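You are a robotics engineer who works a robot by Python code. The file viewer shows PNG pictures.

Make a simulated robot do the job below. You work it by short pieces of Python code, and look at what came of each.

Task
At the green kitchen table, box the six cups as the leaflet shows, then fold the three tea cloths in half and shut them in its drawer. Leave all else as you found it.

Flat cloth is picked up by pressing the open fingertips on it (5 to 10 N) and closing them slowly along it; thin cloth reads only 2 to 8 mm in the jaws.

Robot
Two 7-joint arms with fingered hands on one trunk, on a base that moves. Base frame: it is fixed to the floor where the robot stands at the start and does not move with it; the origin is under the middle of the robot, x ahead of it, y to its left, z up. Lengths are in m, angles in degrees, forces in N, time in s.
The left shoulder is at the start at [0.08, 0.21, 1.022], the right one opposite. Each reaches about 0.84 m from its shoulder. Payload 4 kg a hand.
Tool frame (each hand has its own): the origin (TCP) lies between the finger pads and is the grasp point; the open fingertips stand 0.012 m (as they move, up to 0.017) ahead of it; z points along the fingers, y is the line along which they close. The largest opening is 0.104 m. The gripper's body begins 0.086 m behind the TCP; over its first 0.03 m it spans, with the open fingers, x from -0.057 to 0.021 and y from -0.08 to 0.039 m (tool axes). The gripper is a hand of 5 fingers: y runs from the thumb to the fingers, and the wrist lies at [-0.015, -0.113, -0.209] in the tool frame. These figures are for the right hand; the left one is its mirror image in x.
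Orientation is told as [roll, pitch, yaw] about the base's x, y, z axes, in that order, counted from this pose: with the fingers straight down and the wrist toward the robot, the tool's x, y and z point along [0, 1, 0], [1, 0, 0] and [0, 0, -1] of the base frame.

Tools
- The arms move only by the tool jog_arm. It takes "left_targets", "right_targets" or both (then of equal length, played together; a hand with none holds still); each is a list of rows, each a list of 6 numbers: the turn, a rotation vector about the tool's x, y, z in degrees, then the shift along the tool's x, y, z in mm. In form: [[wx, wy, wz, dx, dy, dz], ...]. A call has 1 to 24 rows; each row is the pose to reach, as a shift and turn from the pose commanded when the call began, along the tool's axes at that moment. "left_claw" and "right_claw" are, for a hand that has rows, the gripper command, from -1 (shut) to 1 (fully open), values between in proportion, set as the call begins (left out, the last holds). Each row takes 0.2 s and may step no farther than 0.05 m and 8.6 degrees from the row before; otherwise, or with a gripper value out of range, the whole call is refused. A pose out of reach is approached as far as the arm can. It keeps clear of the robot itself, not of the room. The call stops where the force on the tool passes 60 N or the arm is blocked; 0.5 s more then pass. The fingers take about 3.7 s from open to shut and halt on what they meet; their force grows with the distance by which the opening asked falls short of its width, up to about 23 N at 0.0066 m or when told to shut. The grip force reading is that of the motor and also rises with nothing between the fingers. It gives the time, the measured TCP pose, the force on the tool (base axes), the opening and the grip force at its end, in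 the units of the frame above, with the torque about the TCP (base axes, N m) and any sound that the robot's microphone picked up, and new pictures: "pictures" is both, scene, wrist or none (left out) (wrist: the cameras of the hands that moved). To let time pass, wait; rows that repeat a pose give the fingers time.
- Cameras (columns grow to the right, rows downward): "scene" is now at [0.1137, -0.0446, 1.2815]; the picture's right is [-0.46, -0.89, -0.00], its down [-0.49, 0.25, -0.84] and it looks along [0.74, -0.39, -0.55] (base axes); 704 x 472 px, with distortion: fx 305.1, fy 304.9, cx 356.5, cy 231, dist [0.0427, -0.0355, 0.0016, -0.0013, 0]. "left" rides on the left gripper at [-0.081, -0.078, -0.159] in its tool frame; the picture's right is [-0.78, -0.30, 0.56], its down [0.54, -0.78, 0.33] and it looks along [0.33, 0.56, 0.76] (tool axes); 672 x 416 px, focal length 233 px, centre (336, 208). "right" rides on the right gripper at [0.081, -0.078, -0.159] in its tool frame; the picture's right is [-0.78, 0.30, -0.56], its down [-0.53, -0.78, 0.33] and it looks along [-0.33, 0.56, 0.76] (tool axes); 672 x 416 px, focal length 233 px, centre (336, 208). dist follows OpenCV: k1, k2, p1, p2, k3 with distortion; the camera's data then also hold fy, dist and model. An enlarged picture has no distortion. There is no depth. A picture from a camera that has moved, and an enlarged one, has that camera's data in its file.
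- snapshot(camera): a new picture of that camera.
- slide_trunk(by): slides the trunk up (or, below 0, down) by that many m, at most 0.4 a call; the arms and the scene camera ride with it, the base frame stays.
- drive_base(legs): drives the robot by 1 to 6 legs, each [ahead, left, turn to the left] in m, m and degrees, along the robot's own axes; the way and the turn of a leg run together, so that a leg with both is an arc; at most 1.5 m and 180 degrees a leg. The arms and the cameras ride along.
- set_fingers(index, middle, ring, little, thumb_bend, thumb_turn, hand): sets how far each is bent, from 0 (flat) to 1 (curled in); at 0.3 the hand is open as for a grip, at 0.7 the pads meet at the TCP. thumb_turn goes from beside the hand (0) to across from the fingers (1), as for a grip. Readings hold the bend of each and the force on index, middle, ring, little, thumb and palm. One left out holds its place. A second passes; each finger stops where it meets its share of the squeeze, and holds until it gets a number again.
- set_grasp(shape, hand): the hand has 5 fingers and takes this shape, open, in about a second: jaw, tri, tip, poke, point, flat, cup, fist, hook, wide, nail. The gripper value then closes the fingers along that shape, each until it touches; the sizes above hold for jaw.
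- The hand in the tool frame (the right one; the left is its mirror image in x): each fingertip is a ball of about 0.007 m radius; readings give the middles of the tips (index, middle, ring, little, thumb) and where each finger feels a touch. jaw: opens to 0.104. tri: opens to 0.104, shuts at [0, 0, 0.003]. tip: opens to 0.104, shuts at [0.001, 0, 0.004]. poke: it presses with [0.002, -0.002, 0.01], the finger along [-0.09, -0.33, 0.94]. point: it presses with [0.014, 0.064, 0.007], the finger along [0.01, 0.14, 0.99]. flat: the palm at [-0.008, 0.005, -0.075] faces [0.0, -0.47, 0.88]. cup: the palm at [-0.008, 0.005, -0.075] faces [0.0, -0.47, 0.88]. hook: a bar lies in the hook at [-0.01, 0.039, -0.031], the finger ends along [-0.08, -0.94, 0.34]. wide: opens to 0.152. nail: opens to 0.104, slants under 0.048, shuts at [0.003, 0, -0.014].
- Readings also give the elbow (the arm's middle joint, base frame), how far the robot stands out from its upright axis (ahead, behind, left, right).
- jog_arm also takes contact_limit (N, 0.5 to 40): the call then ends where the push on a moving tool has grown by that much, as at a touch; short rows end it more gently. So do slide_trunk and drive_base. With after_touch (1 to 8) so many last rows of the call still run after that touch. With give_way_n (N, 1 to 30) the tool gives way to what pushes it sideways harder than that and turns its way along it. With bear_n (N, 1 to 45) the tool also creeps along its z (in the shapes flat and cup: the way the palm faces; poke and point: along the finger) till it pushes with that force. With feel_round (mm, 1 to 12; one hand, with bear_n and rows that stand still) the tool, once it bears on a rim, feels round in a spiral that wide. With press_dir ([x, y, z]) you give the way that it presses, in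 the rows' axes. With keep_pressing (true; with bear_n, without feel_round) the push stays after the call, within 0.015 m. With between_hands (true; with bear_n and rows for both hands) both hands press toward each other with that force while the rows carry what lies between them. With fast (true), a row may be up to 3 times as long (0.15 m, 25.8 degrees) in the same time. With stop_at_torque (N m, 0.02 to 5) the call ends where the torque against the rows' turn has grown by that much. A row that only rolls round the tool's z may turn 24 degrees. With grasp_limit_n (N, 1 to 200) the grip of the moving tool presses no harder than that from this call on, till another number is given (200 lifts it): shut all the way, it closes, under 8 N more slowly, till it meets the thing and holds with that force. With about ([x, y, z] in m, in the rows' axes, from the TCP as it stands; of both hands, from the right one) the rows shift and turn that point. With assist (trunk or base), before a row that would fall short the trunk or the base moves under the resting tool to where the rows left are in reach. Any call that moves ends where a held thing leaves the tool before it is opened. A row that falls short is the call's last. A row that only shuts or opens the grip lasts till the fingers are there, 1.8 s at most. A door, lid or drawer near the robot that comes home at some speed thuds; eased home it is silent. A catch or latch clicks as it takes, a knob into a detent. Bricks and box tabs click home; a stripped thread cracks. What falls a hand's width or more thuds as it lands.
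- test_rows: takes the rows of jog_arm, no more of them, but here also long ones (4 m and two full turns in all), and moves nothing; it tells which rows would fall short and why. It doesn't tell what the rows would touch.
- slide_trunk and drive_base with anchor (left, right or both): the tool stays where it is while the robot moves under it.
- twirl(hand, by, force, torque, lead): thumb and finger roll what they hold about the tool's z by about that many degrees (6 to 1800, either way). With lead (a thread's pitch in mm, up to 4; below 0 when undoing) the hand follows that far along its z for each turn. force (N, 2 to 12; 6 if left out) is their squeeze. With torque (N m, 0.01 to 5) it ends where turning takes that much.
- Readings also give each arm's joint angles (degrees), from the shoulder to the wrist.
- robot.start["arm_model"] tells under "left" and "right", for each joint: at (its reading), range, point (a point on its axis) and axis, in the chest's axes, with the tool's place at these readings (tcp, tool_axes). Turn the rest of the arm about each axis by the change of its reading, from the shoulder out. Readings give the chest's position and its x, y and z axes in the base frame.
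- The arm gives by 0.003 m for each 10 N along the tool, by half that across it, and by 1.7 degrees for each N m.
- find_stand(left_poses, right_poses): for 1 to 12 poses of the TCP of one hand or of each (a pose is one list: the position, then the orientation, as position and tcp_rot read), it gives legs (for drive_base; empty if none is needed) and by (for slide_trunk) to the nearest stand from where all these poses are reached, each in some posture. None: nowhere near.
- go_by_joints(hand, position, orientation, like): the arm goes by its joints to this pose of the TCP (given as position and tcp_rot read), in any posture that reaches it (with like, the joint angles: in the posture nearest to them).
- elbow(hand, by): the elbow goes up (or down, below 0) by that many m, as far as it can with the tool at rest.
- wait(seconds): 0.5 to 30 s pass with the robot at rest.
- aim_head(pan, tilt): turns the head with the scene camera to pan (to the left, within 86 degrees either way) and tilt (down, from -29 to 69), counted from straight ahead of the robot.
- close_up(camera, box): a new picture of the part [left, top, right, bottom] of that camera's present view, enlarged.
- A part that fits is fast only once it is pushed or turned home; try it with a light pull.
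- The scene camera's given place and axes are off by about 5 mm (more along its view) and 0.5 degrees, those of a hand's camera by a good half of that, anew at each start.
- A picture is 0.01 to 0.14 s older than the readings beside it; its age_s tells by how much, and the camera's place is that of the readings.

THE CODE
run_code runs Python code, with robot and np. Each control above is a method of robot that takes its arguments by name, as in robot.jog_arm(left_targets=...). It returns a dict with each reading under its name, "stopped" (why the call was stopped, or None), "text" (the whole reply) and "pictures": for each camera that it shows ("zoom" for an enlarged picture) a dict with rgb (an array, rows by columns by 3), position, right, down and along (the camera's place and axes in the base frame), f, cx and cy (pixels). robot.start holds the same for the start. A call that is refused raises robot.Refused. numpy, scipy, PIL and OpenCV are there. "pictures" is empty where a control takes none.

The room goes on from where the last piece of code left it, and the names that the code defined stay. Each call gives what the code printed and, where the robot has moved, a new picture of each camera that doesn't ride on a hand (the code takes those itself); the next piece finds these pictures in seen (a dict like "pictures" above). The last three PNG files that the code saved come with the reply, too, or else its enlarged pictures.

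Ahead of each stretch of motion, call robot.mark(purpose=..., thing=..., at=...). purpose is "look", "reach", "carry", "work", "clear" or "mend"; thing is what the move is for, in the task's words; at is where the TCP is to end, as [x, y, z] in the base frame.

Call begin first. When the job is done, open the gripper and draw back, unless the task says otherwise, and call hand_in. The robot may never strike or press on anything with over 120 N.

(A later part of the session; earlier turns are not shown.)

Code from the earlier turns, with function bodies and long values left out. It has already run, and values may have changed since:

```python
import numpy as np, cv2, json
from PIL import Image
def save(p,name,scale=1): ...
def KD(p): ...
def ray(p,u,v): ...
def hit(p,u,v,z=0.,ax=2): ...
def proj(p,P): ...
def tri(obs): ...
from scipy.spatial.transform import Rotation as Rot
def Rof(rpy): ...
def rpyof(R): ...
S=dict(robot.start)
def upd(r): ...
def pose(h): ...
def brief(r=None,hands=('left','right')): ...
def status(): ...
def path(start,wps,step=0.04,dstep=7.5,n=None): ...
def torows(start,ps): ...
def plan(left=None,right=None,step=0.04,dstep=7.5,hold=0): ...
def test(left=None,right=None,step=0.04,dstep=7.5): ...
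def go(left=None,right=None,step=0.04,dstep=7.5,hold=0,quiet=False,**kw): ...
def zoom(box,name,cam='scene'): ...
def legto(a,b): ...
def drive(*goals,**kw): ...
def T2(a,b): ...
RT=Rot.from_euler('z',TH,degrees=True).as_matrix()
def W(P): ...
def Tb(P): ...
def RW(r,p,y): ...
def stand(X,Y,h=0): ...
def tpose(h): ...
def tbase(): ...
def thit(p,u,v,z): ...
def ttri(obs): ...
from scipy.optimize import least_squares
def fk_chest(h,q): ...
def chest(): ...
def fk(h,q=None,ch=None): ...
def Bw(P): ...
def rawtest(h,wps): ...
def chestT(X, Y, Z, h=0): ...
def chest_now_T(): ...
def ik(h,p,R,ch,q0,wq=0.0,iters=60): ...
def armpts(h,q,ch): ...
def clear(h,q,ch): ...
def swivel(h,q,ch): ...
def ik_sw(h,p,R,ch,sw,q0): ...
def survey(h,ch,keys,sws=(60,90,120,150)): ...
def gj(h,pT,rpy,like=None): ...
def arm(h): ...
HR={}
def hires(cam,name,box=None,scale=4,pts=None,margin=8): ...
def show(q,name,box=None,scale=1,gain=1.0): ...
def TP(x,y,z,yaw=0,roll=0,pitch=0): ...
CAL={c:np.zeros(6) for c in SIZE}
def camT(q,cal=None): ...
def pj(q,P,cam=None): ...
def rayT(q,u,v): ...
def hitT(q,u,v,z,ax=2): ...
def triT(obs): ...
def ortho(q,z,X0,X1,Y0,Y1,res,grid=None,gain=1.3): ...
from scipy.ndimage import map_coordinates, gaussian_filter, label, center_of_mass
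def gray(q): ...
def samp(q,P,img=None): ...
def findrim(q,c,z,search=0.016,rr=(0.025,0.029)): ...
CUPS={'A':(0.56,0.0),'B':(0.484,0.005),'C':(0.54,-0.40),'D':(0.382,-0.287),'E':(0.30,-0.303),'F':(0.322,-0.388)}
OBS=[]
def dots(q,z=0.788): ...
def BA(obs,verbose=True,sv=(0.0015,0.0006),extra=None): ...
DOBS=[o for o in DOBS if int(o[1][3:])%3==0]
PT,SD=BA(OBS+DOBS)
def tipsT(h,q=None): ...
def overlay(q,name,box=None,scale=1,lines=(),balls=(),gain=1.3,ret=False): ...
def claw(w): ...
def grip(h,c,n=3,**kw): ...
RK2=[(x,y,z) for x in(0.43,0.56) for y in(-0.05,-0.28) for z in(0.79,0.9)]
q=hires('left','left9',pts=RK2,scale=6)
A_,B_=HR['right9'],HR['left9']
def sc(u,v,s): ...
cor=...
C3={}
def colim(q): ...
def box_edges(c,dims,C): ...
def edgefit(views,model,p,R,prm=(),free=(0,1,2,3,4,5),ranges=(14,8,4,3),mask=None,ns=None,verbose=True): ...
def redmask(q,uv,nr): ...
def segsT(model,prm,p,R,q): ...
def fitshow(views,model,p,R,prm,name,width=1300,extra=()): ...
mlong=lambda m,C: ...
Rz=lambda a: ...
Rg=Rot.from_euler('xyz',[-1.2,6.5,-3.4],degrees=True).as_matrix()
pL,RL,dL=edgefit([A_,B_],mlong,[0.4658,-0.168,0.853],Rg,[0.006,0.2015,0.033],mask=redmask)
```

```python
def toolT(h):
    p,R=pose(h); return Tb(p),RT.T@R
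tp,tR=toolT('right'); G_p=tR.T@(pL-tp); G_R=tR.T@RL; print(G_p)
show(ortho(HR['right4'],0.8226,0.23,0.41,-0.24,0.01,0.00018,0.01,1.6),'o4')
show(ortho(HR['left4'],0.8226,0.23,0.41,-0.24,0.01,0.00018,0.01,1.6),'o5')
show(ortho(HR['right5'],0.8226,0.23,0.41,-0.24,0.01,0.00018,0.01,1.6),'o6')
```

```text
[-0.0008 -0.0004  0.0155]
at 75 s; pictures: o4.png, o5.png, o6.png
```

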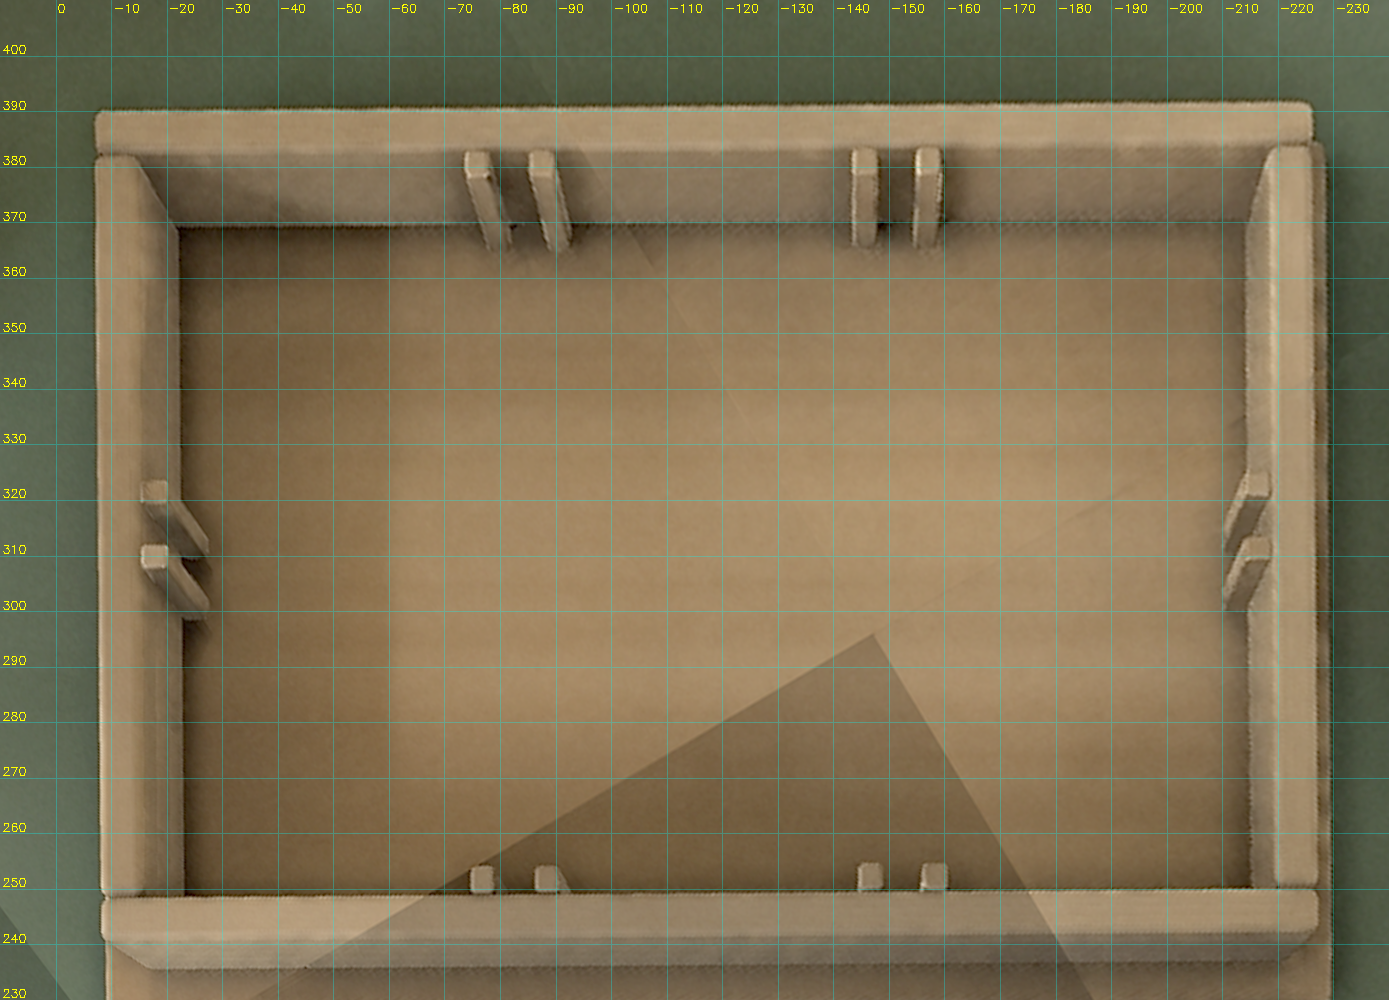

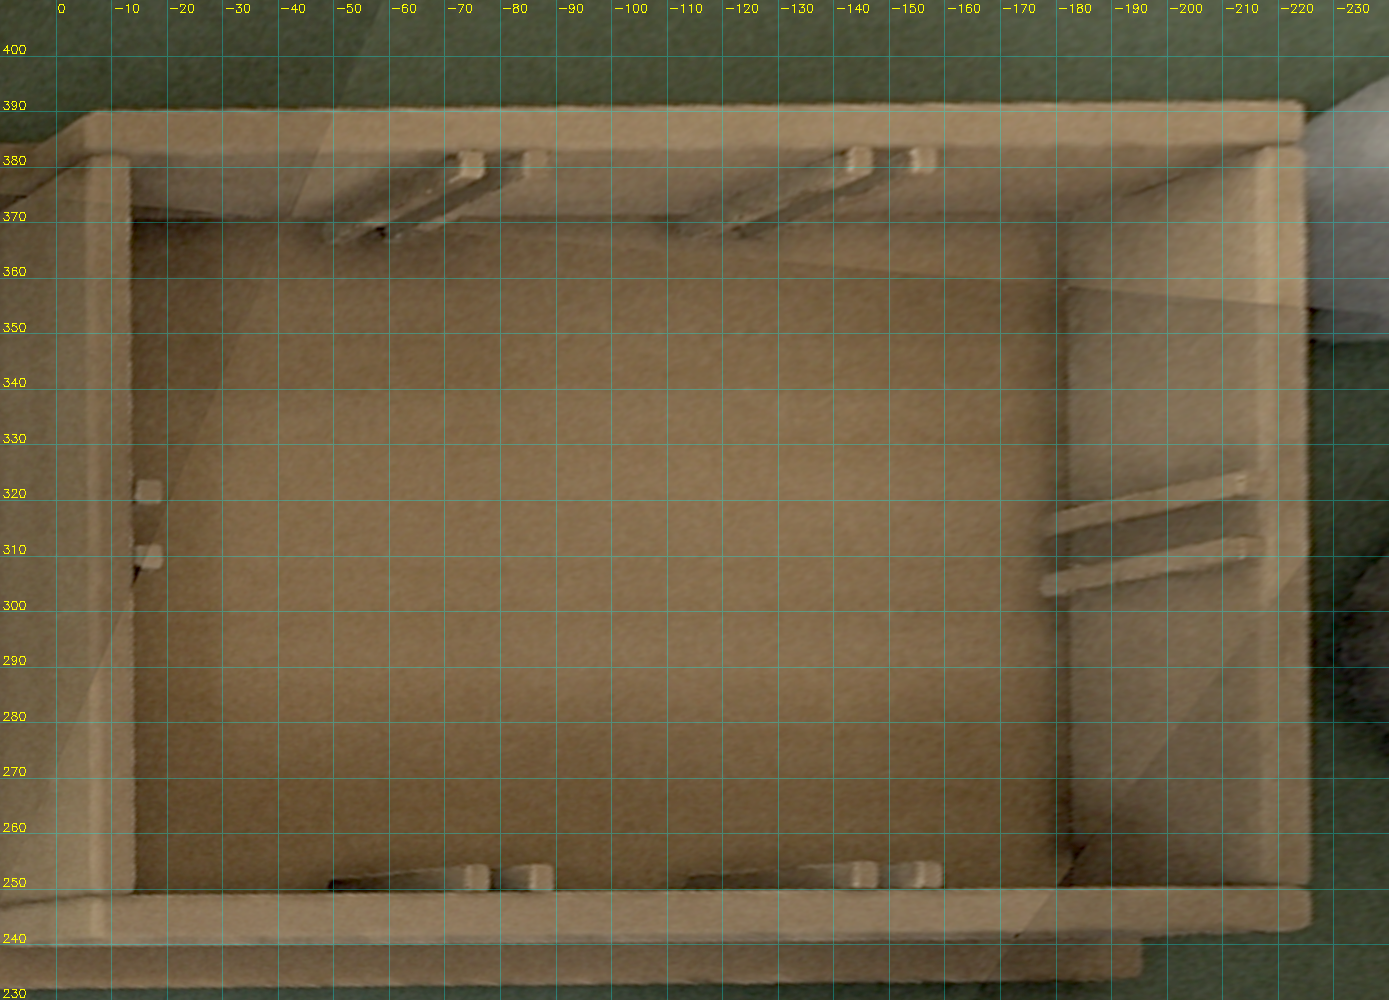

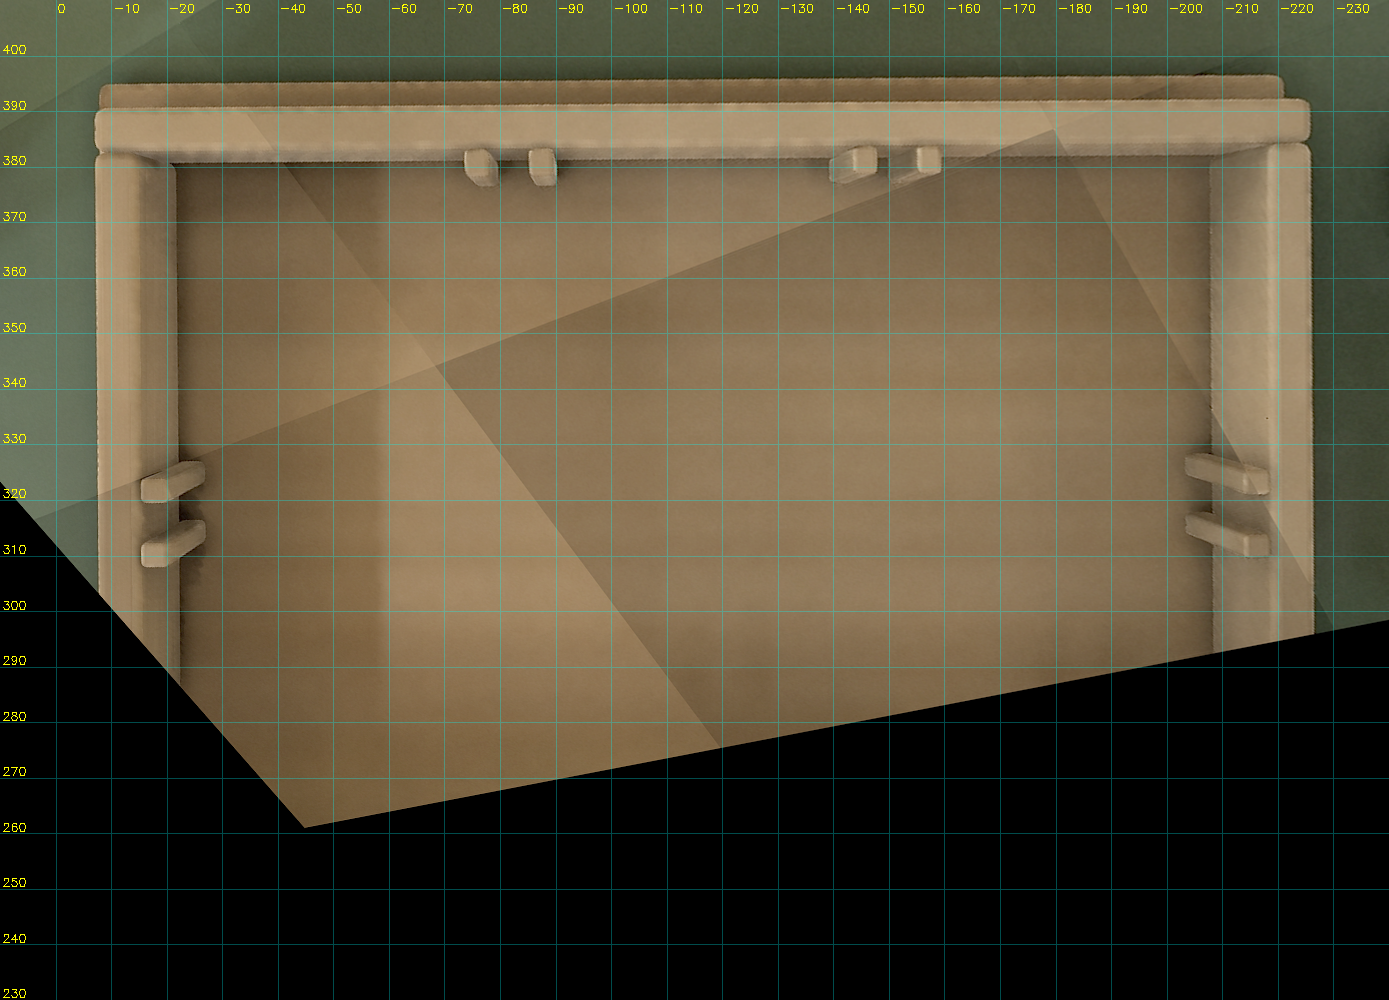

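```python
TRAY_p=np.array([0.3163,-0.1171,0.821]); TRAY_yaw=0.42
def tool_for(objp,objR):
    R=objR@G_R.T; return objp-R@G_p,R
def TW(pR): return (W(pR[0]),RT@pR[1])
def simpath(h,wps,step=0.04,dstep=7.5,every=3):
    ch=chest_now_T(); q=np.array(S[h+'_joint angles']); ps=path(pose(h),wps,step,dstep); worst=(9,)
    for i,(p,R) in enumerate(ps):
        q,e=ik(h,Tb(p),RT.T@R,ch,q); c=clear(h,q,ch); worst=min(worst,c)
        if every and (i%every==every-1 or i==len(ps)-1): print(i,Tb(p).round(3),rpyof(RT.T@R).round(0),q.round(),'e%.3f'%e,'sw%.0f'%swivel(h,q,ch),c)
    return worst
tgt=tool_for(TRAY_p+[0,0,0.016+0.03],Rz(TRAY_yaw+180)); print(tgt[0],rpyof(tgt[1]))
wps=[TP(0.44,-0.16,0.93,15),TP(0.38,-0.14,0.95,80),TP(0.33,-0.12,0.92,160),TW(tgt)]
simpath('right',wps); test(right=wps+[TW(tool_for(TRAY_p+[0,0,-0.016],Rz(TRAY_yaw+180)))])
```

```text
[ 0.3178 -0.1176  0.8824] [   0.604    -6.6726 -176.1511]
2 [ 0.433 -0.158  0.932] [ 0.  0. 22.] [  33.   92. -125.   86.   56.  -27.   59.] e0.000 sw118 (0.128, 'wrist-leaf')
5 [ 0.413 -0.151  0.939] [ 0.  0. 44.] [  34.   97. -130.   85.  103.  -14.   -0.] e0.000 sw126 (0.109, 'cam-leaf')
8 [ 0.392 -0.144  0.946] [ 0.  0. 66.] [  41.   84. -112.   81.  114.  -36.  -43.] e0.000 sw104 (0.1, 'cam-leaf')
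11 [ 0.375 -0.138  0.947] [ 0.  0. 89.] [  39.   80. -105.   74.  120.  -53.  -69.] e0.000 sw96 (0.106, 'cam-leaf')
14 [ 0.361 -0.132  0.938] [  0.   0. 111.] [  33.   77. -103.   65.  123.  -68.  -89.] e0.000 sw94 (0.124, 'upper-leaf')
17 [ 0.347 -0.127  0.93 ] [  0.   0. 133.] [  25.   77. -102.   57.  122.  -81. -107.] e0.000 sw95 (0.117, 'wrist-wall')
20 [ 0.333 -0.121  0.922] [  0.   0. 155.] [  17.   77. -104.   52.  120.  -90. -124.] e0.000 sw97 (0.11, 'wrist-wall')
23 [ 0.321 -0.118  0.894] [  1.  -5. 177.] [   5.   73. -107.   39.  117. -101. -144.] e0.000 sw100 (0.1, 'wrist-wall')
24 [ 0.318 -0.118  0.882] [   1.   -7. -176.] [   0.   72. -108.   33.  115. -104. -152.] e0.000 sw102 (0.099, 'wrist-wall')
right hand would fall short: row 22, 23, 24 (row 22: joint 7 at its end (1 is at the shoulder); short by 0.001 m and 4.0 degrees; another posture of the arm reaches the last pose; with assist the robot looks for a place from which the rows are in reach)
at 75 s; pictures: scene
```

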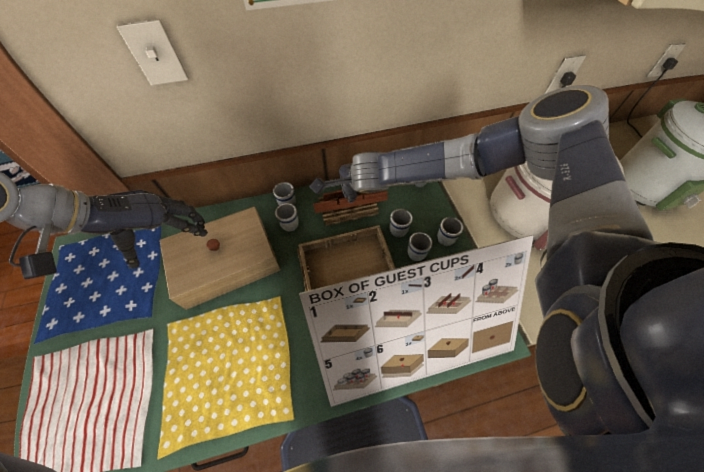

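```python
fin=tool_for(TRAY_p+[0,0,-0.016],Rz(TRAY_yaw+180))
c0,Rc0=chest_now_T()
for dz in(0,-0.03,-0.06):
    for sw in(80,90,100,110,120):
        ch=(c0+[0,0,dz],Rc0); q,e=ik_sw('right',*fin,ch,sw,np.array([0,72,-108,33,115,-104,-152.])); print(dz,sw,q.round(),'%.3f'%e,clear('right',q,ch))
test(right=wps)
test(right=wps[:3])
```

```text
0 80 [  -8.   61.  -84.   15.   90. -105. -161.] 0.000 (0.046, 'upper-leaf')
0 90 [  -8.   62.  -94.   15.  100. -104. -161.] 0.000 (0.056, 'upper-leaf')
0 100 [  -9.   64. -104.   15.  110. -102. -161.] 0.000 (0.066, 'upper-leaf')
0 110 [  -9.   65. -113.   15.  120. -101. -162.] 0.000 (0.075, 'upper-leaf')
0 120 [ -10.   66. -123.   15.  130. -100. -163.] 0.000 (0.084, 'upper-leaf')
-0.03 80 [  -3.   63.  -86.   25.   92. -107. -155.] 0.000 (0.033, 'upper-leaf')
-0.03 90 [  -3.   65.  -96.   25.  102. -105. -155.] 0.000 (0.047, 'upper-leaf')
-0.03 100 [  -3.   67. -105.   25.  112. -103. -156.] 0.000 (0.061, 'upper-leaf')
-0.03 110 [  -4.   70. -115.   25.  121. -101. -157.] 0.000 (0.074, 'upper-leaf')
-0.03 120 [  -5.   71. -124.   25.  131.  -99. -158.] 0.000 (0.084, 'upper-leaf')
-0.06 80 [   1.   66.  -87.   33.   95. -110. -150.] 0.000 (0.019, 'upper-leaf')
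-0.06 90 [   1.   68.  -97.   33.  104. -107. -151.] 0.000 (0.034, 'upper-leaf')
-0.06 100 [   0.   71. -106.   33.  113. -104. -152.] 0.000 (0.049, 'upper-leaf')
-0.06 110 [  -1.   74. -115.   33.  123. -102. -153.] 0.000 (0.063, 'upper-leaf')
-0.06 120 [  -2.   76. -124.   33.  132. -100. -155.] 0.000 (0.076, 'upper-leaf')
every row is in reach
every row is in reach
at 75 s; pictures: scene
```

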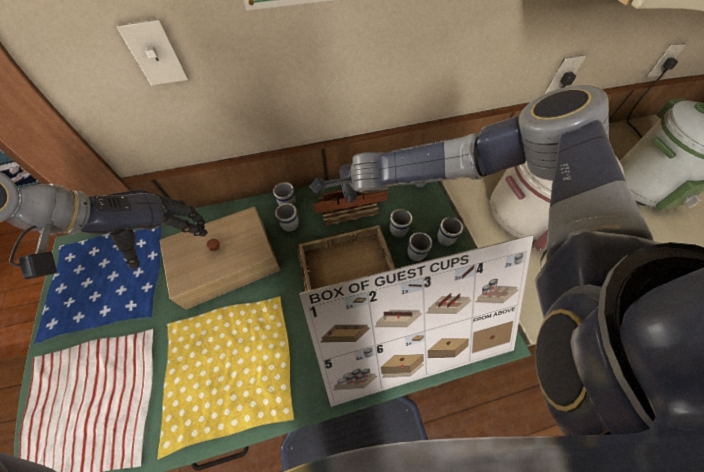

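```python
r=go(right=wps,dstep=7.0); arm('right'); print(S['right_fingertips'])
q=robot.snapshot(camera='right')['pictures']['right']; save(q,'wr10',2)
```

```text
right p [0.9518, -0.1022, 0.8819] rot [0.8, -6.8, 7.3] F [1.4, -0.8, 1.1] w 0.0074 gf 23.1 ff [8.9, 7.6, 0.0, 0.0, 16.6, 0.0]
  > right_touch: [[0.0068, 0.0051, 0.0029], [-0.009, 0.0039, 0.002], -, -, [0.0005, -0.001, 0.002]]
  > right joints allow a turn about the tool's z of: [120.0, -30.0]
right T [ 0.3185 -0.1178  0.8819] [   0.8   -6.8 -176.3] q [   0.6   71.4 -106.    33.4  113.5 -104.5 -150.8] sw 100 elbow [ 0.24 -0.26  1.2 ] (0.099, 'wrist-wall')
[[0.0071, 0.0096, 0.0039], [-0.0091, 0.01, 0.002], [-0.0244, -0.0042, -0.0651], [-0.0369, -0.0055, -0.0694], [0.0012, -0.0059, 0.0004]]
at 81 s; pictures: scene, wr10.png
```

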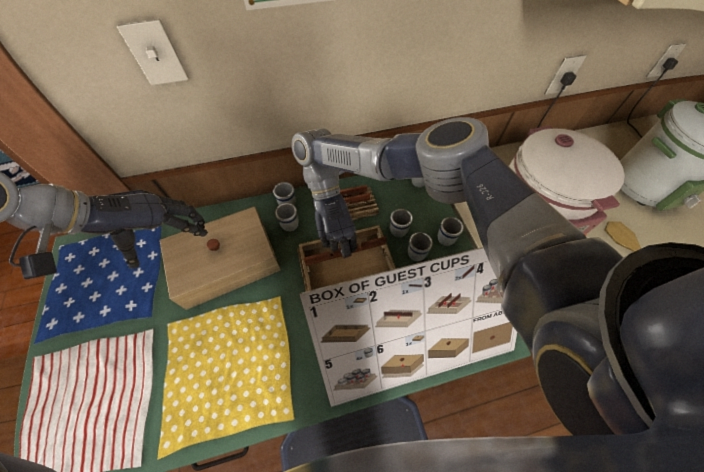

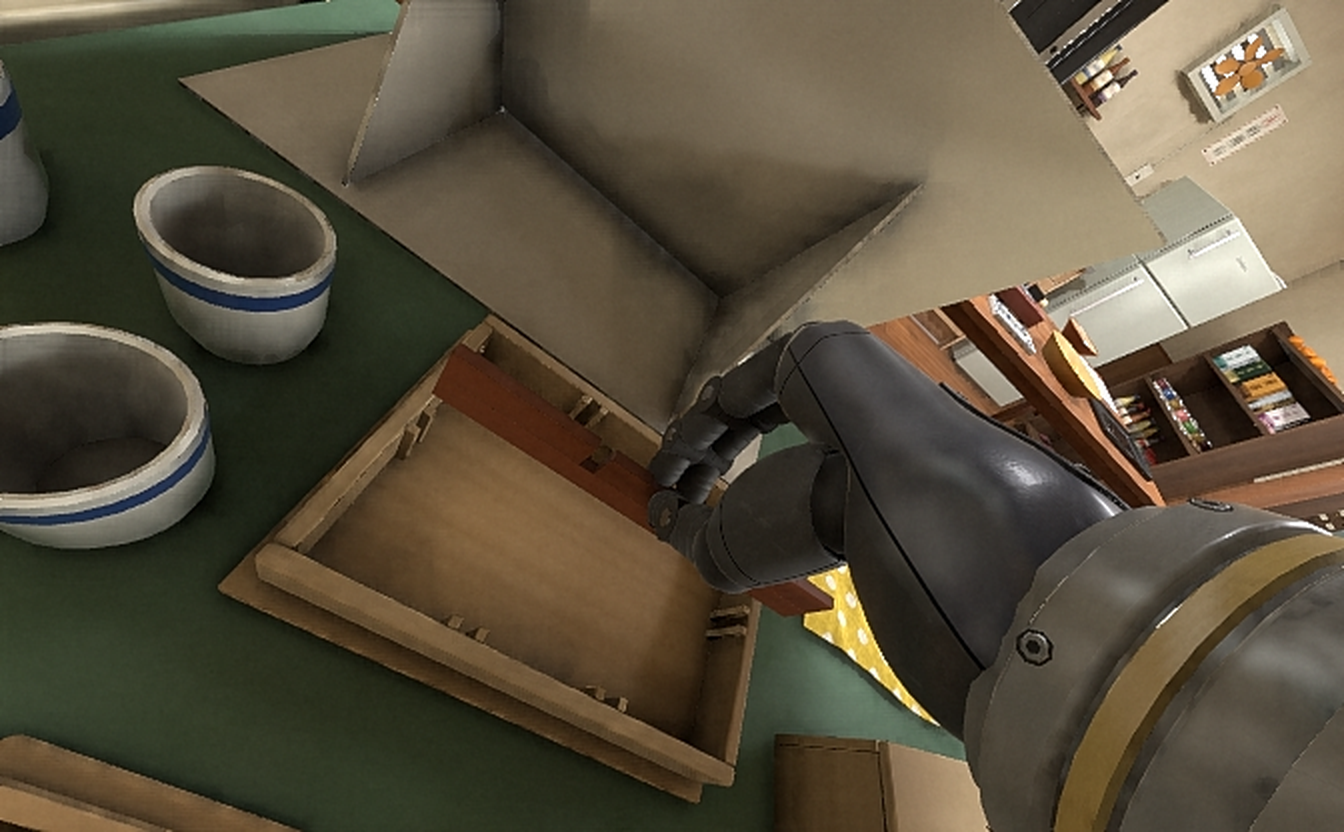

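```python
TR=[(x,y,z) for x in(0.23,0.42) for y in(0.01,-0.34) for z in(0.785,0.89)]
hires('right','right10',pts=TR+[(0.3,-0.42,0.85)],scale=4); hires('left','left10',pts=TR+[(0.55,-0.43,0.85),(0.02,0.3,0.78),(0.5,0.05,0.85)],scale=5); hires('scene','scene10',pts=TR+[(0.58,0.05,0.85),(0.02,0.33,0.78),(0.3,-0.43,0.85)],scale=5)
def addcups(n,keys=None,z=None):
    for k in (keys or CUPS):
        c=PT['cup'+k]; c0,sc_,ri,e=findrim(HR[n],c,c[2],0.008,(0.0235,0.0275)); good=sc_>0.25 and e<0.00025
        print(n,k,((c0-c)*1000).round(1),'sc %.2f ri %.4f e %.5f'%(sc_,ri,e),good)
        if good: OBS.append((n,'cup'+k,*pj(HR[n],c0)[0]))
addcups('right10','DEF'); addcups('left10'); addcups('scene10'); addcups('right6','ABD'); addcups('right9','AB')
def mtray(m,C):
    a,b_=0.134/2+m[0]/2,0.2035/2+m[1]/2; w=0.008; out=[]
    def rect(x0,x1,y0,y1,z=0): 
        P=np.array([[x0,y0,z],[x1,y0,z],[x1,y1,z],[x0,y1,z],[x0,y0,z]]); return [(P[i],P[i+1]) for i in range(4)]
    out+=rect(-a-w,a+w,-b_-w,b_+w)+rect(-a,a,-b_,b_)
    for s in(-1,1):
        for t in(-1,1):
            out+=rect(t*0.0038,t*0.0078,s*(b_-0.005),s*b_)[:2]+rect(t*0.0038,t*0.0078,s*(b_-0.005),s*b_)[3:]
            for u in(-1,1): 
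                R_=rect(s*(a-0.005),s*a,u*0.0347+t*0.0038,u*0.0347+t*0.0078); out+=[R_[0],R_[2],R_[3]]
    return out
fitshow([HR['right10'],HR['left10']],mtray,TRAY_p,Rz(TRAY_yaw),[0,0],'f')
```

```text
right10 D [ 1.4 -3.4  0. ] sc 0.31 ri 0.0243 e 0.00003 True
right10 E [ 1.4 -3.5  0. ] sc 0.48 ri 0.0243 e 0.00007 True
numpy/_core/fromnumeric.py:3860: RuntimeWarning: Mean of empty slice.
  return _methods._mean(a, axis=axis, dtype=dtype,
numpy/_core/_methods.py:144: RuntimeWarning: invalid value encountered in scalar divide
  ret = ret.dtype.type(ret / rcount)
right10 F [5.5 0.6 0. ] sc 0.01 ri 0.0235 e nan False
left10 A [-4.7 -2.9  0. ] sc 0.03 ri 0.0234 e 0.00103 False
left10 B [-0.4  0.   0. ] sc 0.25 ri 0.0238 e 0.00033 False
left10 C [-3.5  2.5  0. ] sc 0.11 ri 0.0236 e 0.00073 False
left10 D [ 2.9 -5.2  0. ] sc 0.09 ri 0.0230 e 0.00101 False
left10 E [-0.   0.3  0. ] sc 0.36 ri 0.0238 e 0.00021 True
left10 F [0.2 0.2 0. ] sc 0.34 ri 0.0239 e 0.00026 False
scene10 A [ 0.  -0.2  0. ] sc 0.49 ri 0.0241 e 0.00015 True
scene10 B [ 0.  -0.3  0. ] sc 0.49 ri 0.0240 e 0.00012 True
scene10 C [-8. -8.  0.] sc 0.00 ri 0.0235 e nan False
scene10 D [-0.  -0.2  0. ] sc 0.49 ri 0.0241 e 0.00013 True
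scene10 E [-0.1 -0.2  0. ] sc 0.48 ri 0.0240 e 0.00010 True
scene10 F [-0.1 -0.2  0. ] sc 0.49 ri 0.0240 e 0.00012 True
right6 A [ 0.  -0.4  0. ] sc 0.48 ri 0.0243 e 0.00006 True
right6 B [ 0.1 -0.4  0. ] sc 0.49 ri 0.0243 e 0.00005 True
right6 D [0.2 0.1 0. ] sc 0.22 ri 0.0242 e 0.00005 False
right9 A [ 0.1 -0.4  0. ] sc 0.32 ri 0.0243 e 0.00006 True
right9 B [ 0.1 -0.4  0. ] sc 0.22 ri 0.0243 e 0.00002 False
at 81 s; pictures: f0.png, f1.png
```

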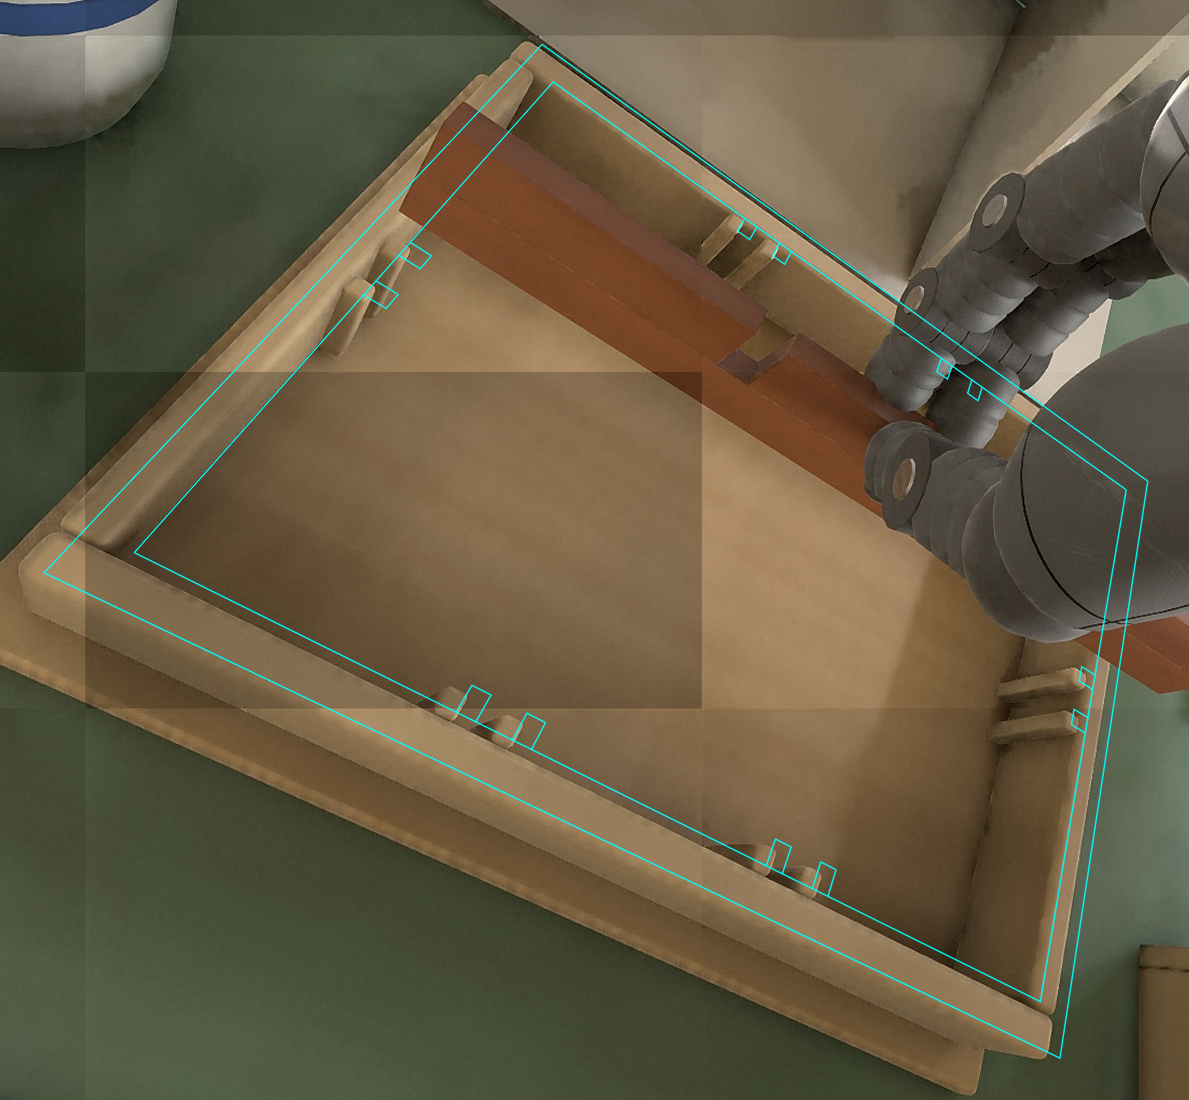

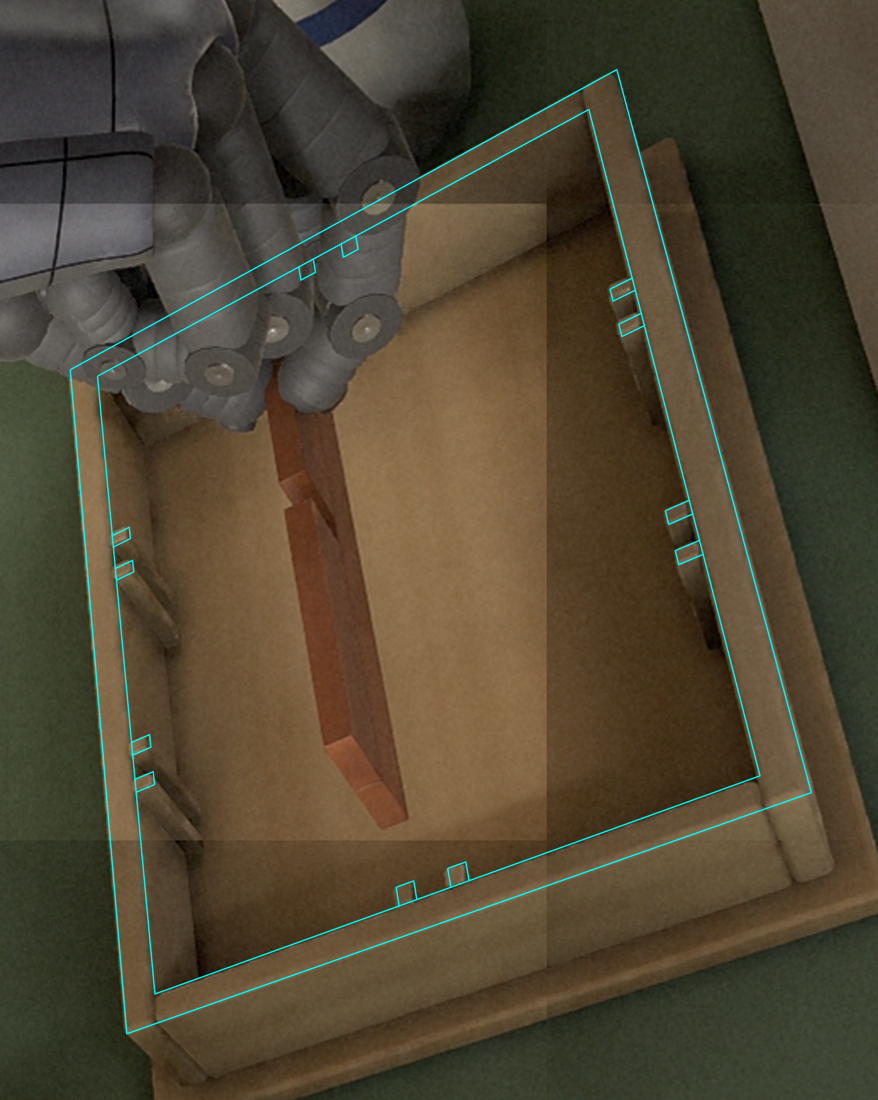

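```python
def woodmask(q,uv,nr):
    im=q['rgb']; ok=np.zeros(len(uv),bool); bad=np.zeros(len(uv),bool)
    for s in(-6,6):
        ij=np.clip(np.round(uv+nr*s).astype(int),0,[im.shape[1]-1,im.shape[0]-1]); c=im[ij[:,1],ij[:,0]].astype(float)
        ok|=(c[:,0]>1.12*c[:,1])&(c[:,0]<1.6*c[:,1]); bad|=((np.abs(c[:,0]-c[:,2])<0.12*c[:,0]+2)&(np.abs(c[:,0]-c[:,1])<0.08*c[:,0]+2))|(c[:,0]>1.9*c[:,1])
    return ok&~bad
PT,SD=BA(OBS+DOBS,verbose=False); print(CAL, PT['cupD'])
p_,R_,m_=edgefit([HR[n] for n in('right3','right4','right5','left3','left4','scene3','scene4')],mtray,TRAY_p+[0.0007,-0.0017,0],Rz(TRAY_yaw),[0,0],free=(0,1,2,5),mask=woodmask,ranges=(6,4,3))
TRm=m_; TOBS=[]
TC=np.array([[x,y,0] for x in(-0.07,0.07) for y in(-0.1,0.1)])
for n in('right3','right4','right5','left3','left4','left10','scene3','scene4','right10'):
    a,b_,_=edgefit([HR[n]],lambda m,C:mtray(TRm,C),p_,R_,[],mask=woodmask,ranges=(8,5,3,3),verbose=False)
    uv=pj(HR[n],TC@b_.T+a); print(n,(uv-pj(HR[n],TC@R_.T+p_)).round(1).ravel())
    TOBS+=[(n,'tray%d'%i,*uv[i]) for i in range(4)]
PT,SD=BA(OBS+DOBS+TOBS)
for k in PT:
    if k[:3] in('cup','tra'): print(k,PT[k],SD[k])
```

```text
{'scene': array([ 0.0065, -0.0023, -0.0008,  0.001 , -0.0036,  0.0016]), 'left': array([-0.0023,  0.0065,  0.0001, -0.0012, -0.0017,  0.0045]), 'right': array([ 0.0008,  0.005 ,  0.0001, -0.0004,  0.0011, -0.0033])} [ 0.3847 -0.2855  0.8487]
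fit p [ 0.3175 -0.1188  0.8211] rpy [0.   0.   0.43] prm [0.0001 0.0005] n 3432 med 0.25
right3 [ 0.2  0.1 -2.  -1.  -0.2 -0.1 -1.  -0.7]
right4 [-0.2 -0.1  0.   0.1  0.1 -0.1  0.   0.1]
right5 [ 0.4 -0.2  0.2  1.3  0.2  0.4  0.2  0.4]
left3 [-0.  -0.2  0.2  0.1 -0.3 -0.1 -0.1  0.2]
left4 [-0.4 -0.2 -0.4  0.5 -0.3 -0.1  0.1  0.3]
left10 [-0.5 -0.7 -0.7  0.9 -0.6 -1.  -0.2  0.1]
scene3 [-0.   0.3 -0.2  0.2  0.  -0.  -0.2 -0.1]
scene4 [ 0.2  0.3  0.4  0.6 -0.1 -0.1 -0.3  0.1]
right10 [ 0.3 -0.9 -0.1 -0.3 -0.1 -1.1 -1.2 -0.6]
scene [ 0.39 -0.15 -0.06] [ 0.8 -3.7  1.6] +- [0.11 0.11 0.13] [1.5 1.8 1.8]
left [-0.11  0.36 -0.01] [-1.1 -2.   4.5] +- [0.1  0.11 0.12] [1.6 1.1 1.6]
right [0.11 0.28 0.02] [-0.4  0.8 -3.2] +- [0.09 0.08 0.12] [1.2 0.9 1.5]
left10 5 rms 0.23 [ 0.02 -0.01  0.02] [ 0.  -0.1 -0.2]
left3 42 rms 0.09 [-0.01  0.01 -0.01] [0.  0.1 0.2]
left4 35 rms 0.10 [-0.01  0.03 -0.01] [-0.1 -0.1  0.1]
right10 6 rms 0.06 [0.01 0.01 0.01] [0.1 0.  0. ]
right3 22 rms 0.32 [-0.01  0.03 -0.01] [ 0.1  0.  -0. ]
right4 14 rms 0.13 [-0.01  0.   -0.01] [ 0.   0.1 -0.4]
right5 7 rms 0.15 [ 0.03 -0.01  0.  ] [-0.2 -0.2  0.2]
right6 2 rms 0.05 [-0.01  0.    0.01] [-0.   0.1 -0. ]
right9 1 rms 0.01 [0. 0. 0.] [-0.   0.1  0. ]
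scene10 5 rms 0.08 [ 0.  0. -0.] [-0.   0.  -0.1]
scene3 45 rms 0.09 [ 0.01 -0.01 -0.01] [ 0. -0. -0.]
scene4 44 rms 0.14 [ 0. -0.  0.] [-0.  -0.   0.1]
cupA [0.5582 0.0017 0.8485] [0.0007 0.0007 0.0021]
cupB [0.4837 0.0063 0.8485] [0.0006 0.0006 0.0021]
cupC [ 0.5383 -0.407   0.8485] [0.001  0.0008 0.0021]
cupD [ 0.3846 -0.2856  0.8485] [0.0005 0.0005 0.0021]
cupE [ 0.3022 -0.3077  0.8485] [0.0006 0.0005 0.0021]
cupF [ 0.325  -0.4031  0.8485] [0.0008 0.0006 0.0021]
tray0 [ 0.2481 -0.2193  0.8212] [0.0005 0.0005 0.0021]
tray1 [ 0.2466 -0.0192  0.821 ] [0.0005 0.0005 0.0021]
tray2 [ 0.3881 -0.2184  0.8212] [0.0005 0.0004 0.0021]
tray3 [ 0.3867 -0.0183  0.8209] [0.0005 0.0005 0.0021]
at 81 s; pictures: none, as the robot has not moved
```

```python
TRAY_p=np.mean([PT['tray%d'%i] for i in range(4)],0); print(TRAY_p)
tp,tR=toolT('right')
pL,RL,dL=edgefit([HR[n] for n in('right10','left10','scene10')],mlong,tp+tR@G_p,tR@G_R,[0.0057,0.2025,0.032],mask=redmask,ranges=(20,12,6,4,3))
print('in tool',tR.T@(pL-tp),G_p,Rot.from_matrix(G_R.T@tR.T@RL).as_rotvec(degrees=True))
G_p=tR.T@(pL-tp); G_R=tR.T@RL
bx,by,bh=tbase()
r=drive(stand(bx+0.045,by,bh),anchor='right'); arm('right'); print(tbase())
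```

```text
[ 0.3173 -0.1188  0.8211]
fit p [ 0.3166 -0.1174  0.8668] rpy [   1.15   -0.05 -178.81] prm [0.0058 0.2018 0.0315] n 419 med 0.23
in tool [-0.0008  0.      0.0152] [-0.0008 -0.0004  0.0155] [0.9539 0.0782 0.8595]
left p [0.9207, -0.4244, 1.0296] rot [-0.2, 0.1, 113.6] F [0.1, 1.3, -0.4] w 0.1037 gf 0.0 ff [0.0, 0.1, 0.0, 0.0, 0.0, 0.0]
right p [0.9518, -0.1025, 0.8817] rot [0.8, -6.8, 7.2] F [0.4, -0.6, -0.6] w 0.0074 gf 22.8 ff [9.1, 8.3, 0.0, 0.0, 17.4, 0.0]
  > right_touch: [[0.0086, 0.003, 0.0027], [-0.009, 0.0038, 0.0027], -, -, [0.002, -0.0021, 0.0031]]
t 83.2 base [1.3569, -0.1643, -176.6] out [0.6, 0.27, 0.53, 0.34] chest [1.3533, -0.1663, 1.2911] trunk [-0.666, 0.174] head [-14.9, 57.8]
right T [ 0.3185 -0.1175  0.8817] [   0.8   -6.8 -176.4] q [   8.5   71.5 -107.2   51.3  113.2  -99.5 -141. ] sw 97 elbow [ 0.28 -0.3   1.2 ] (0.099, 'wrist-wall')
(np.float64(-0.08196256555065362), np.float64(-0.03066981982918747), -0.15999999999996817)
at 83 s; pictures: scene
```

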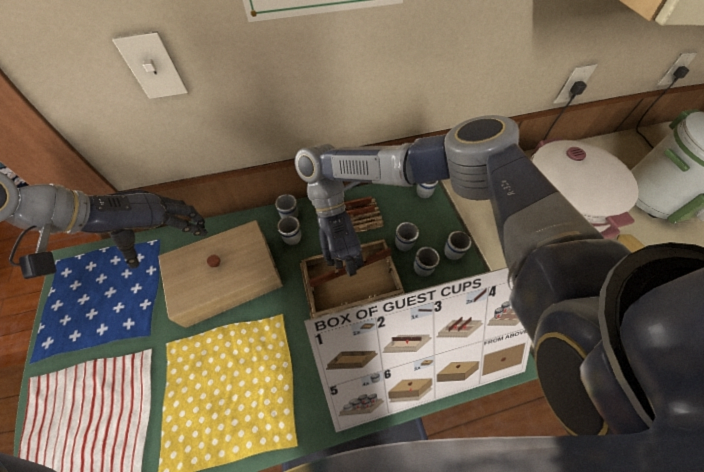

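```python
TRAY_yaw=0.43; DLONG=np.array([0.0058,0.2018,0.0317])
def lock_to_tray(q,verbose=True):
    """set this view's adj so that the tray sits at TRAY_p"""
    q.pop('adj',None)
    a,b_,_=edgefit([q],lambda m,C:mtray(TRm,C),TRAY_p,Rz(TRAY_yaw),[],free=(0,1,2,5),mask=woodmask,ranges=(14,8,5,3,3) if q['cam']!='scene' else (8,5,3,3),verbose=False)
    dyaw=Rot.from_matrix(b_).as_euler('xyz',degrees=True)[2]-TRAY_yaw
    if verbose: print(q['cam'],'tray seen at',((a-TRAY_p)*1000).round(1),'dyaw %.2f'%dyaw)
    C,A=camT(q); M=Rz(-dyaw); C2=TRAY_p+M@(C-a); A2=A@M.T
    q['adj']=np.concatenate([Rot.from_matrix(A2@A.T).as_rotvec(),A@(C2-C)])
    return a-TRAY_p,dyaw
NV=[20]
def measure_div(dims,h='right',cams=('right','left','scene'),name='f',lock=True,model=None):
    global G_p,G_R
    tp,tR=toolT(h); NV[0]+=1; V=[]; off=np.zeros(3); dy=0
    p0_=tp+tR@G_p; R0_=tR@G_R
    P=[(x,y,z) for x in(0.235,0.40) for y in(0.0,-0.235) for z in(0.80,0.83)]+[p0_+R0_@(np.array([0,s,t])*dims*0.55) for s in(-1,1) for t in(-1,1)]
    for c in cams:
        q=hires(c,'%s%d'%(c,NV[0]),pts=P,scale=4 if c==h else 6); V.append(q)
        o,d_=lock_to_tray(q)
        if c==h: off,dy=o,d_
    p_,R_,_=edgefit(V,lambda m,C:box_edges([0,0,0],dims,C),p0_-off,R0_,[],mask=redmask,ranges=(16,10,6,4,3))
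    rel=Rz(-TRAY_yaw)@(p_-TRAY_p); e=Rot.from_matrix(Rz(-TRAY_yaw)@R_).as_euler('xyz',degrees=True)
    print('centre rel tray mm',(rel*1000).round(2),'bottom above rim %.1f'%((rel[2]-dims[2]/2)*1000),'rpy',e.round(2))
    G_p=tR.T@(p_-tp); G_R=tR.T@R_      # effective grip, including the local offset
    fitshow(V[:2],lambda m,C:box_edges([0,0,0],dims,C),p_,R_,[],name,width=1100,extra=[(np.array(s)@Rz(TRAY_yaw).T+TRAY_p,(255,255,0)) for s in mtray(TRm,None)[8:]])
    return p_,R_
tgt=tool_for(TRAY_p+[0,0,DLONG[2]/2+0.004],Rz(TRAY_yaw+180))
r=go(right=[TW(tgt)],step=0.01); arm('right')
pL,RL=measure_div(DLONG)
```

```text
right p [0.9516, -0.1005, 0.8559] rot [-0.1, -6.6, 6.8] F [-0.4, 0.3, 0.3] w 0.0074 gf 22.9 ff [9.0, 8.3, 0.0, 0.0, 17.4, 0.1]
  > right_touch: [[0.0094, 0.0033, 0.002], [-0.009, 0.0038, 0.0022], -, -, [0.001, -0.0017, 0.0023]]
  > right joints allow a turn about the tool's z of: [110.0, -40.0]
right T [ 0.3186 -0.1195  0.8559] [  -0.1   -6.6 -176.8] q [   7.9   68.3 -107.1   47.5  111.4  -97.8 -144. ] sw 97 elbow [ 0.27 -0.3   1.19] (0.099, 'wrist-wall')
right tray seen at [ 0.2 -0.   0.1] dyaw -0.03
left tray seen at [-0.1  0.2 -0.1] dyaw -0.01
scene tray seen at [-0.4  0.1  0.6] dyaw -0.02
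fit p [ 0.3155 -0.1214  0.8389] rpy [  -0.21    2.28 -179.58] prm [] n 149 med 0.82
centre rel tray mm [-1.84 -2.59 17.78] bottom above rim 1.9 rpy [ -0.21   2.28 179.99]
at 84 s; pictures: scene, f0.png, f1.png
```

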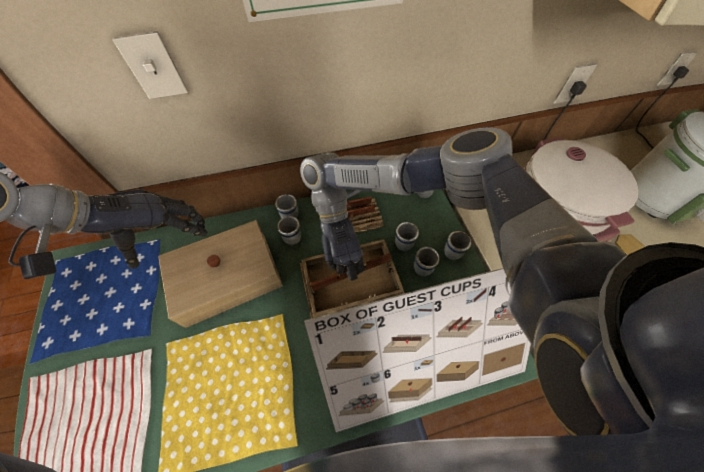

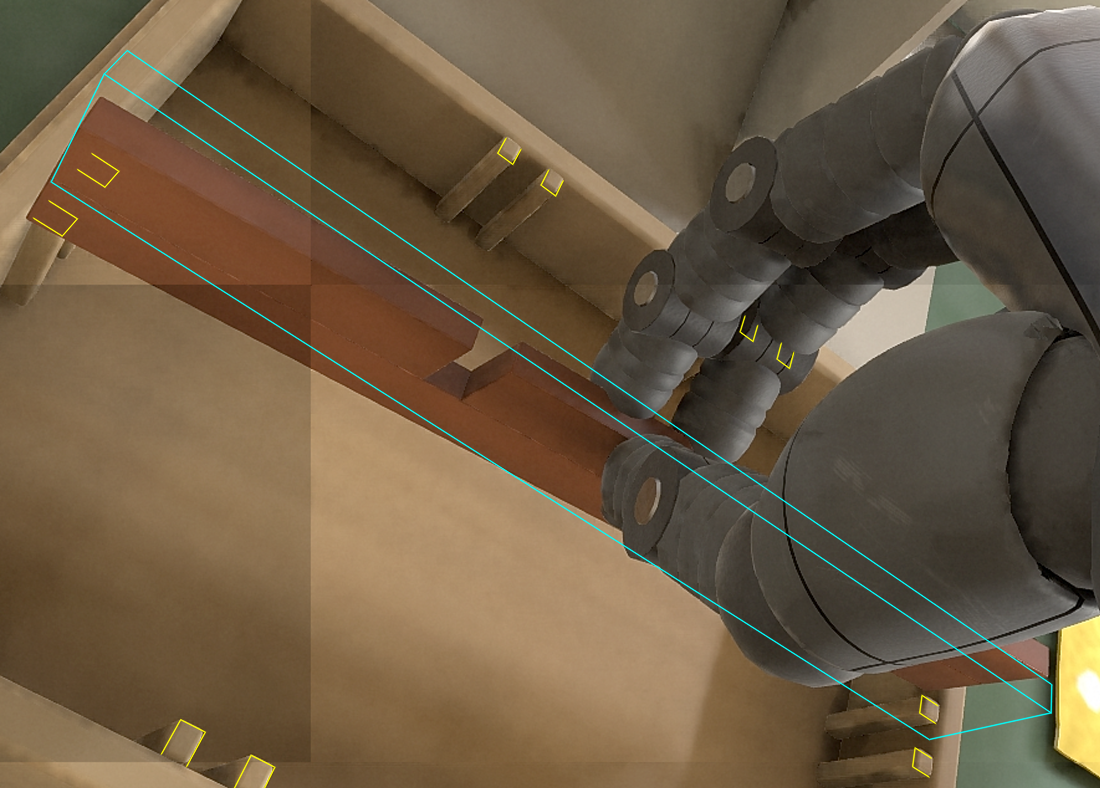

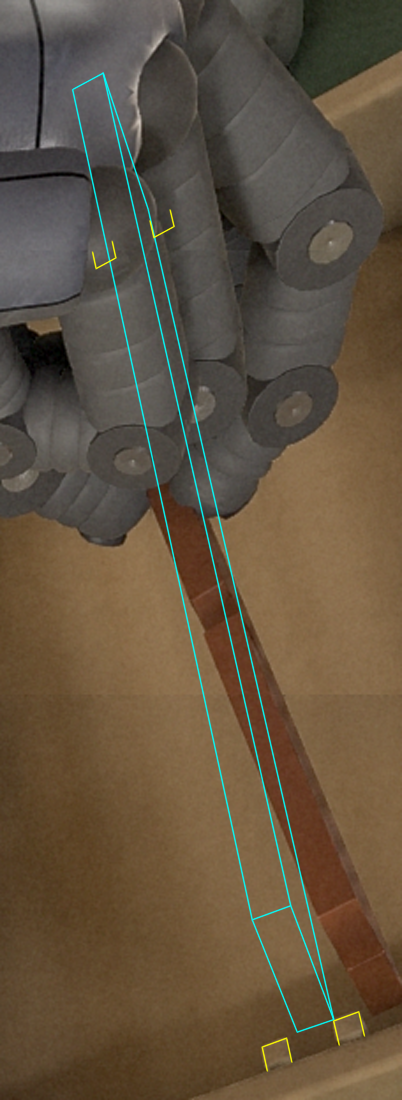

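```python
print(S['right_fingertips'],S['right_bend'])
V=[HR[c+'21'] for c in('right','left','scene')]
def redscore(V,p,R,dims):
    g=np.array([[x,y,z] for x in(-0.5,0.5) for y in np.linspace(-.48,.48,25) for z in np.linspace(-.45,.45,5)])*dims
    s=0
    for q in V:
        if 'red' not in q:
            c=q['rgb'].astype(np.float32); q['red']=gaussian_filter(((c[...,0]>1.62*c[...,1])&(c[...,0]>40)).astype(np.float32),2)
        s+=np.nan_to_num(samp(q,g@R.T+p,q['red'])).mean()
    return s
def coarse(V,p,R,dims):
    best=max(((redscore(V,p+[dx,dy,0],Rz(a)@R,dims),dx,dy,a) for a in np.arange(-12,12.1,1.5) for dx in(-.003,0,.003) for dy in(-.003,0,.003)))
    print('coarse',best); return p+[best[1],best[2],0],Rz(best[3])@R
p_,R_=coarse(V,TRAY_p+[0,0,0.02],Rz(180.43),DLONG)
pL,RL,_=edgefit(V,lambda m,C:box_edges([0,0,0],DLONG,C),p_,R_,[],mask=redmask,ranges=(16,10,6,4,3))
fitshow(V[:2],lambda m,C:box_edges([0,0,0],DLONG,C),pL,RL,[],'f',width=1100)
print((tipsT('right')[[0,1,4]]-pL)@RL*1000)
overlay(V[0],'b',[800,450,1200,850],2.5,balls=[(t,0.007) for t in tipsT('right')[[0,1,4]]])
```

```text
[[0.0087, 0.0074, 0.0021], [-0.0093, 0.0082, 0.0023], [-0.0244, -0.0042, -0.0651], [-0.0369, -0.0055, -0.0694], [-0.0006, -0.0077, 0.0014]] [0.7, 0.7, 1.0, 1.0, 0.68, 1.0]
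coarse (np.float32(1.2922183), 0, -0.003, np.float64(6.0))
fit p [ 0.3167 -0.1199  0.841 ] rpy [   2.53   -2.43 -173.24] prm [] n 397 med 0.22
[[ 6.7639  8.6413 13.0277]
 [ 6.4682 -9.3603 13.7603]
 [-8.8903  0.2784 13.0374]]
at 84 s; pictures: f0.png, f1.png, b.png
```

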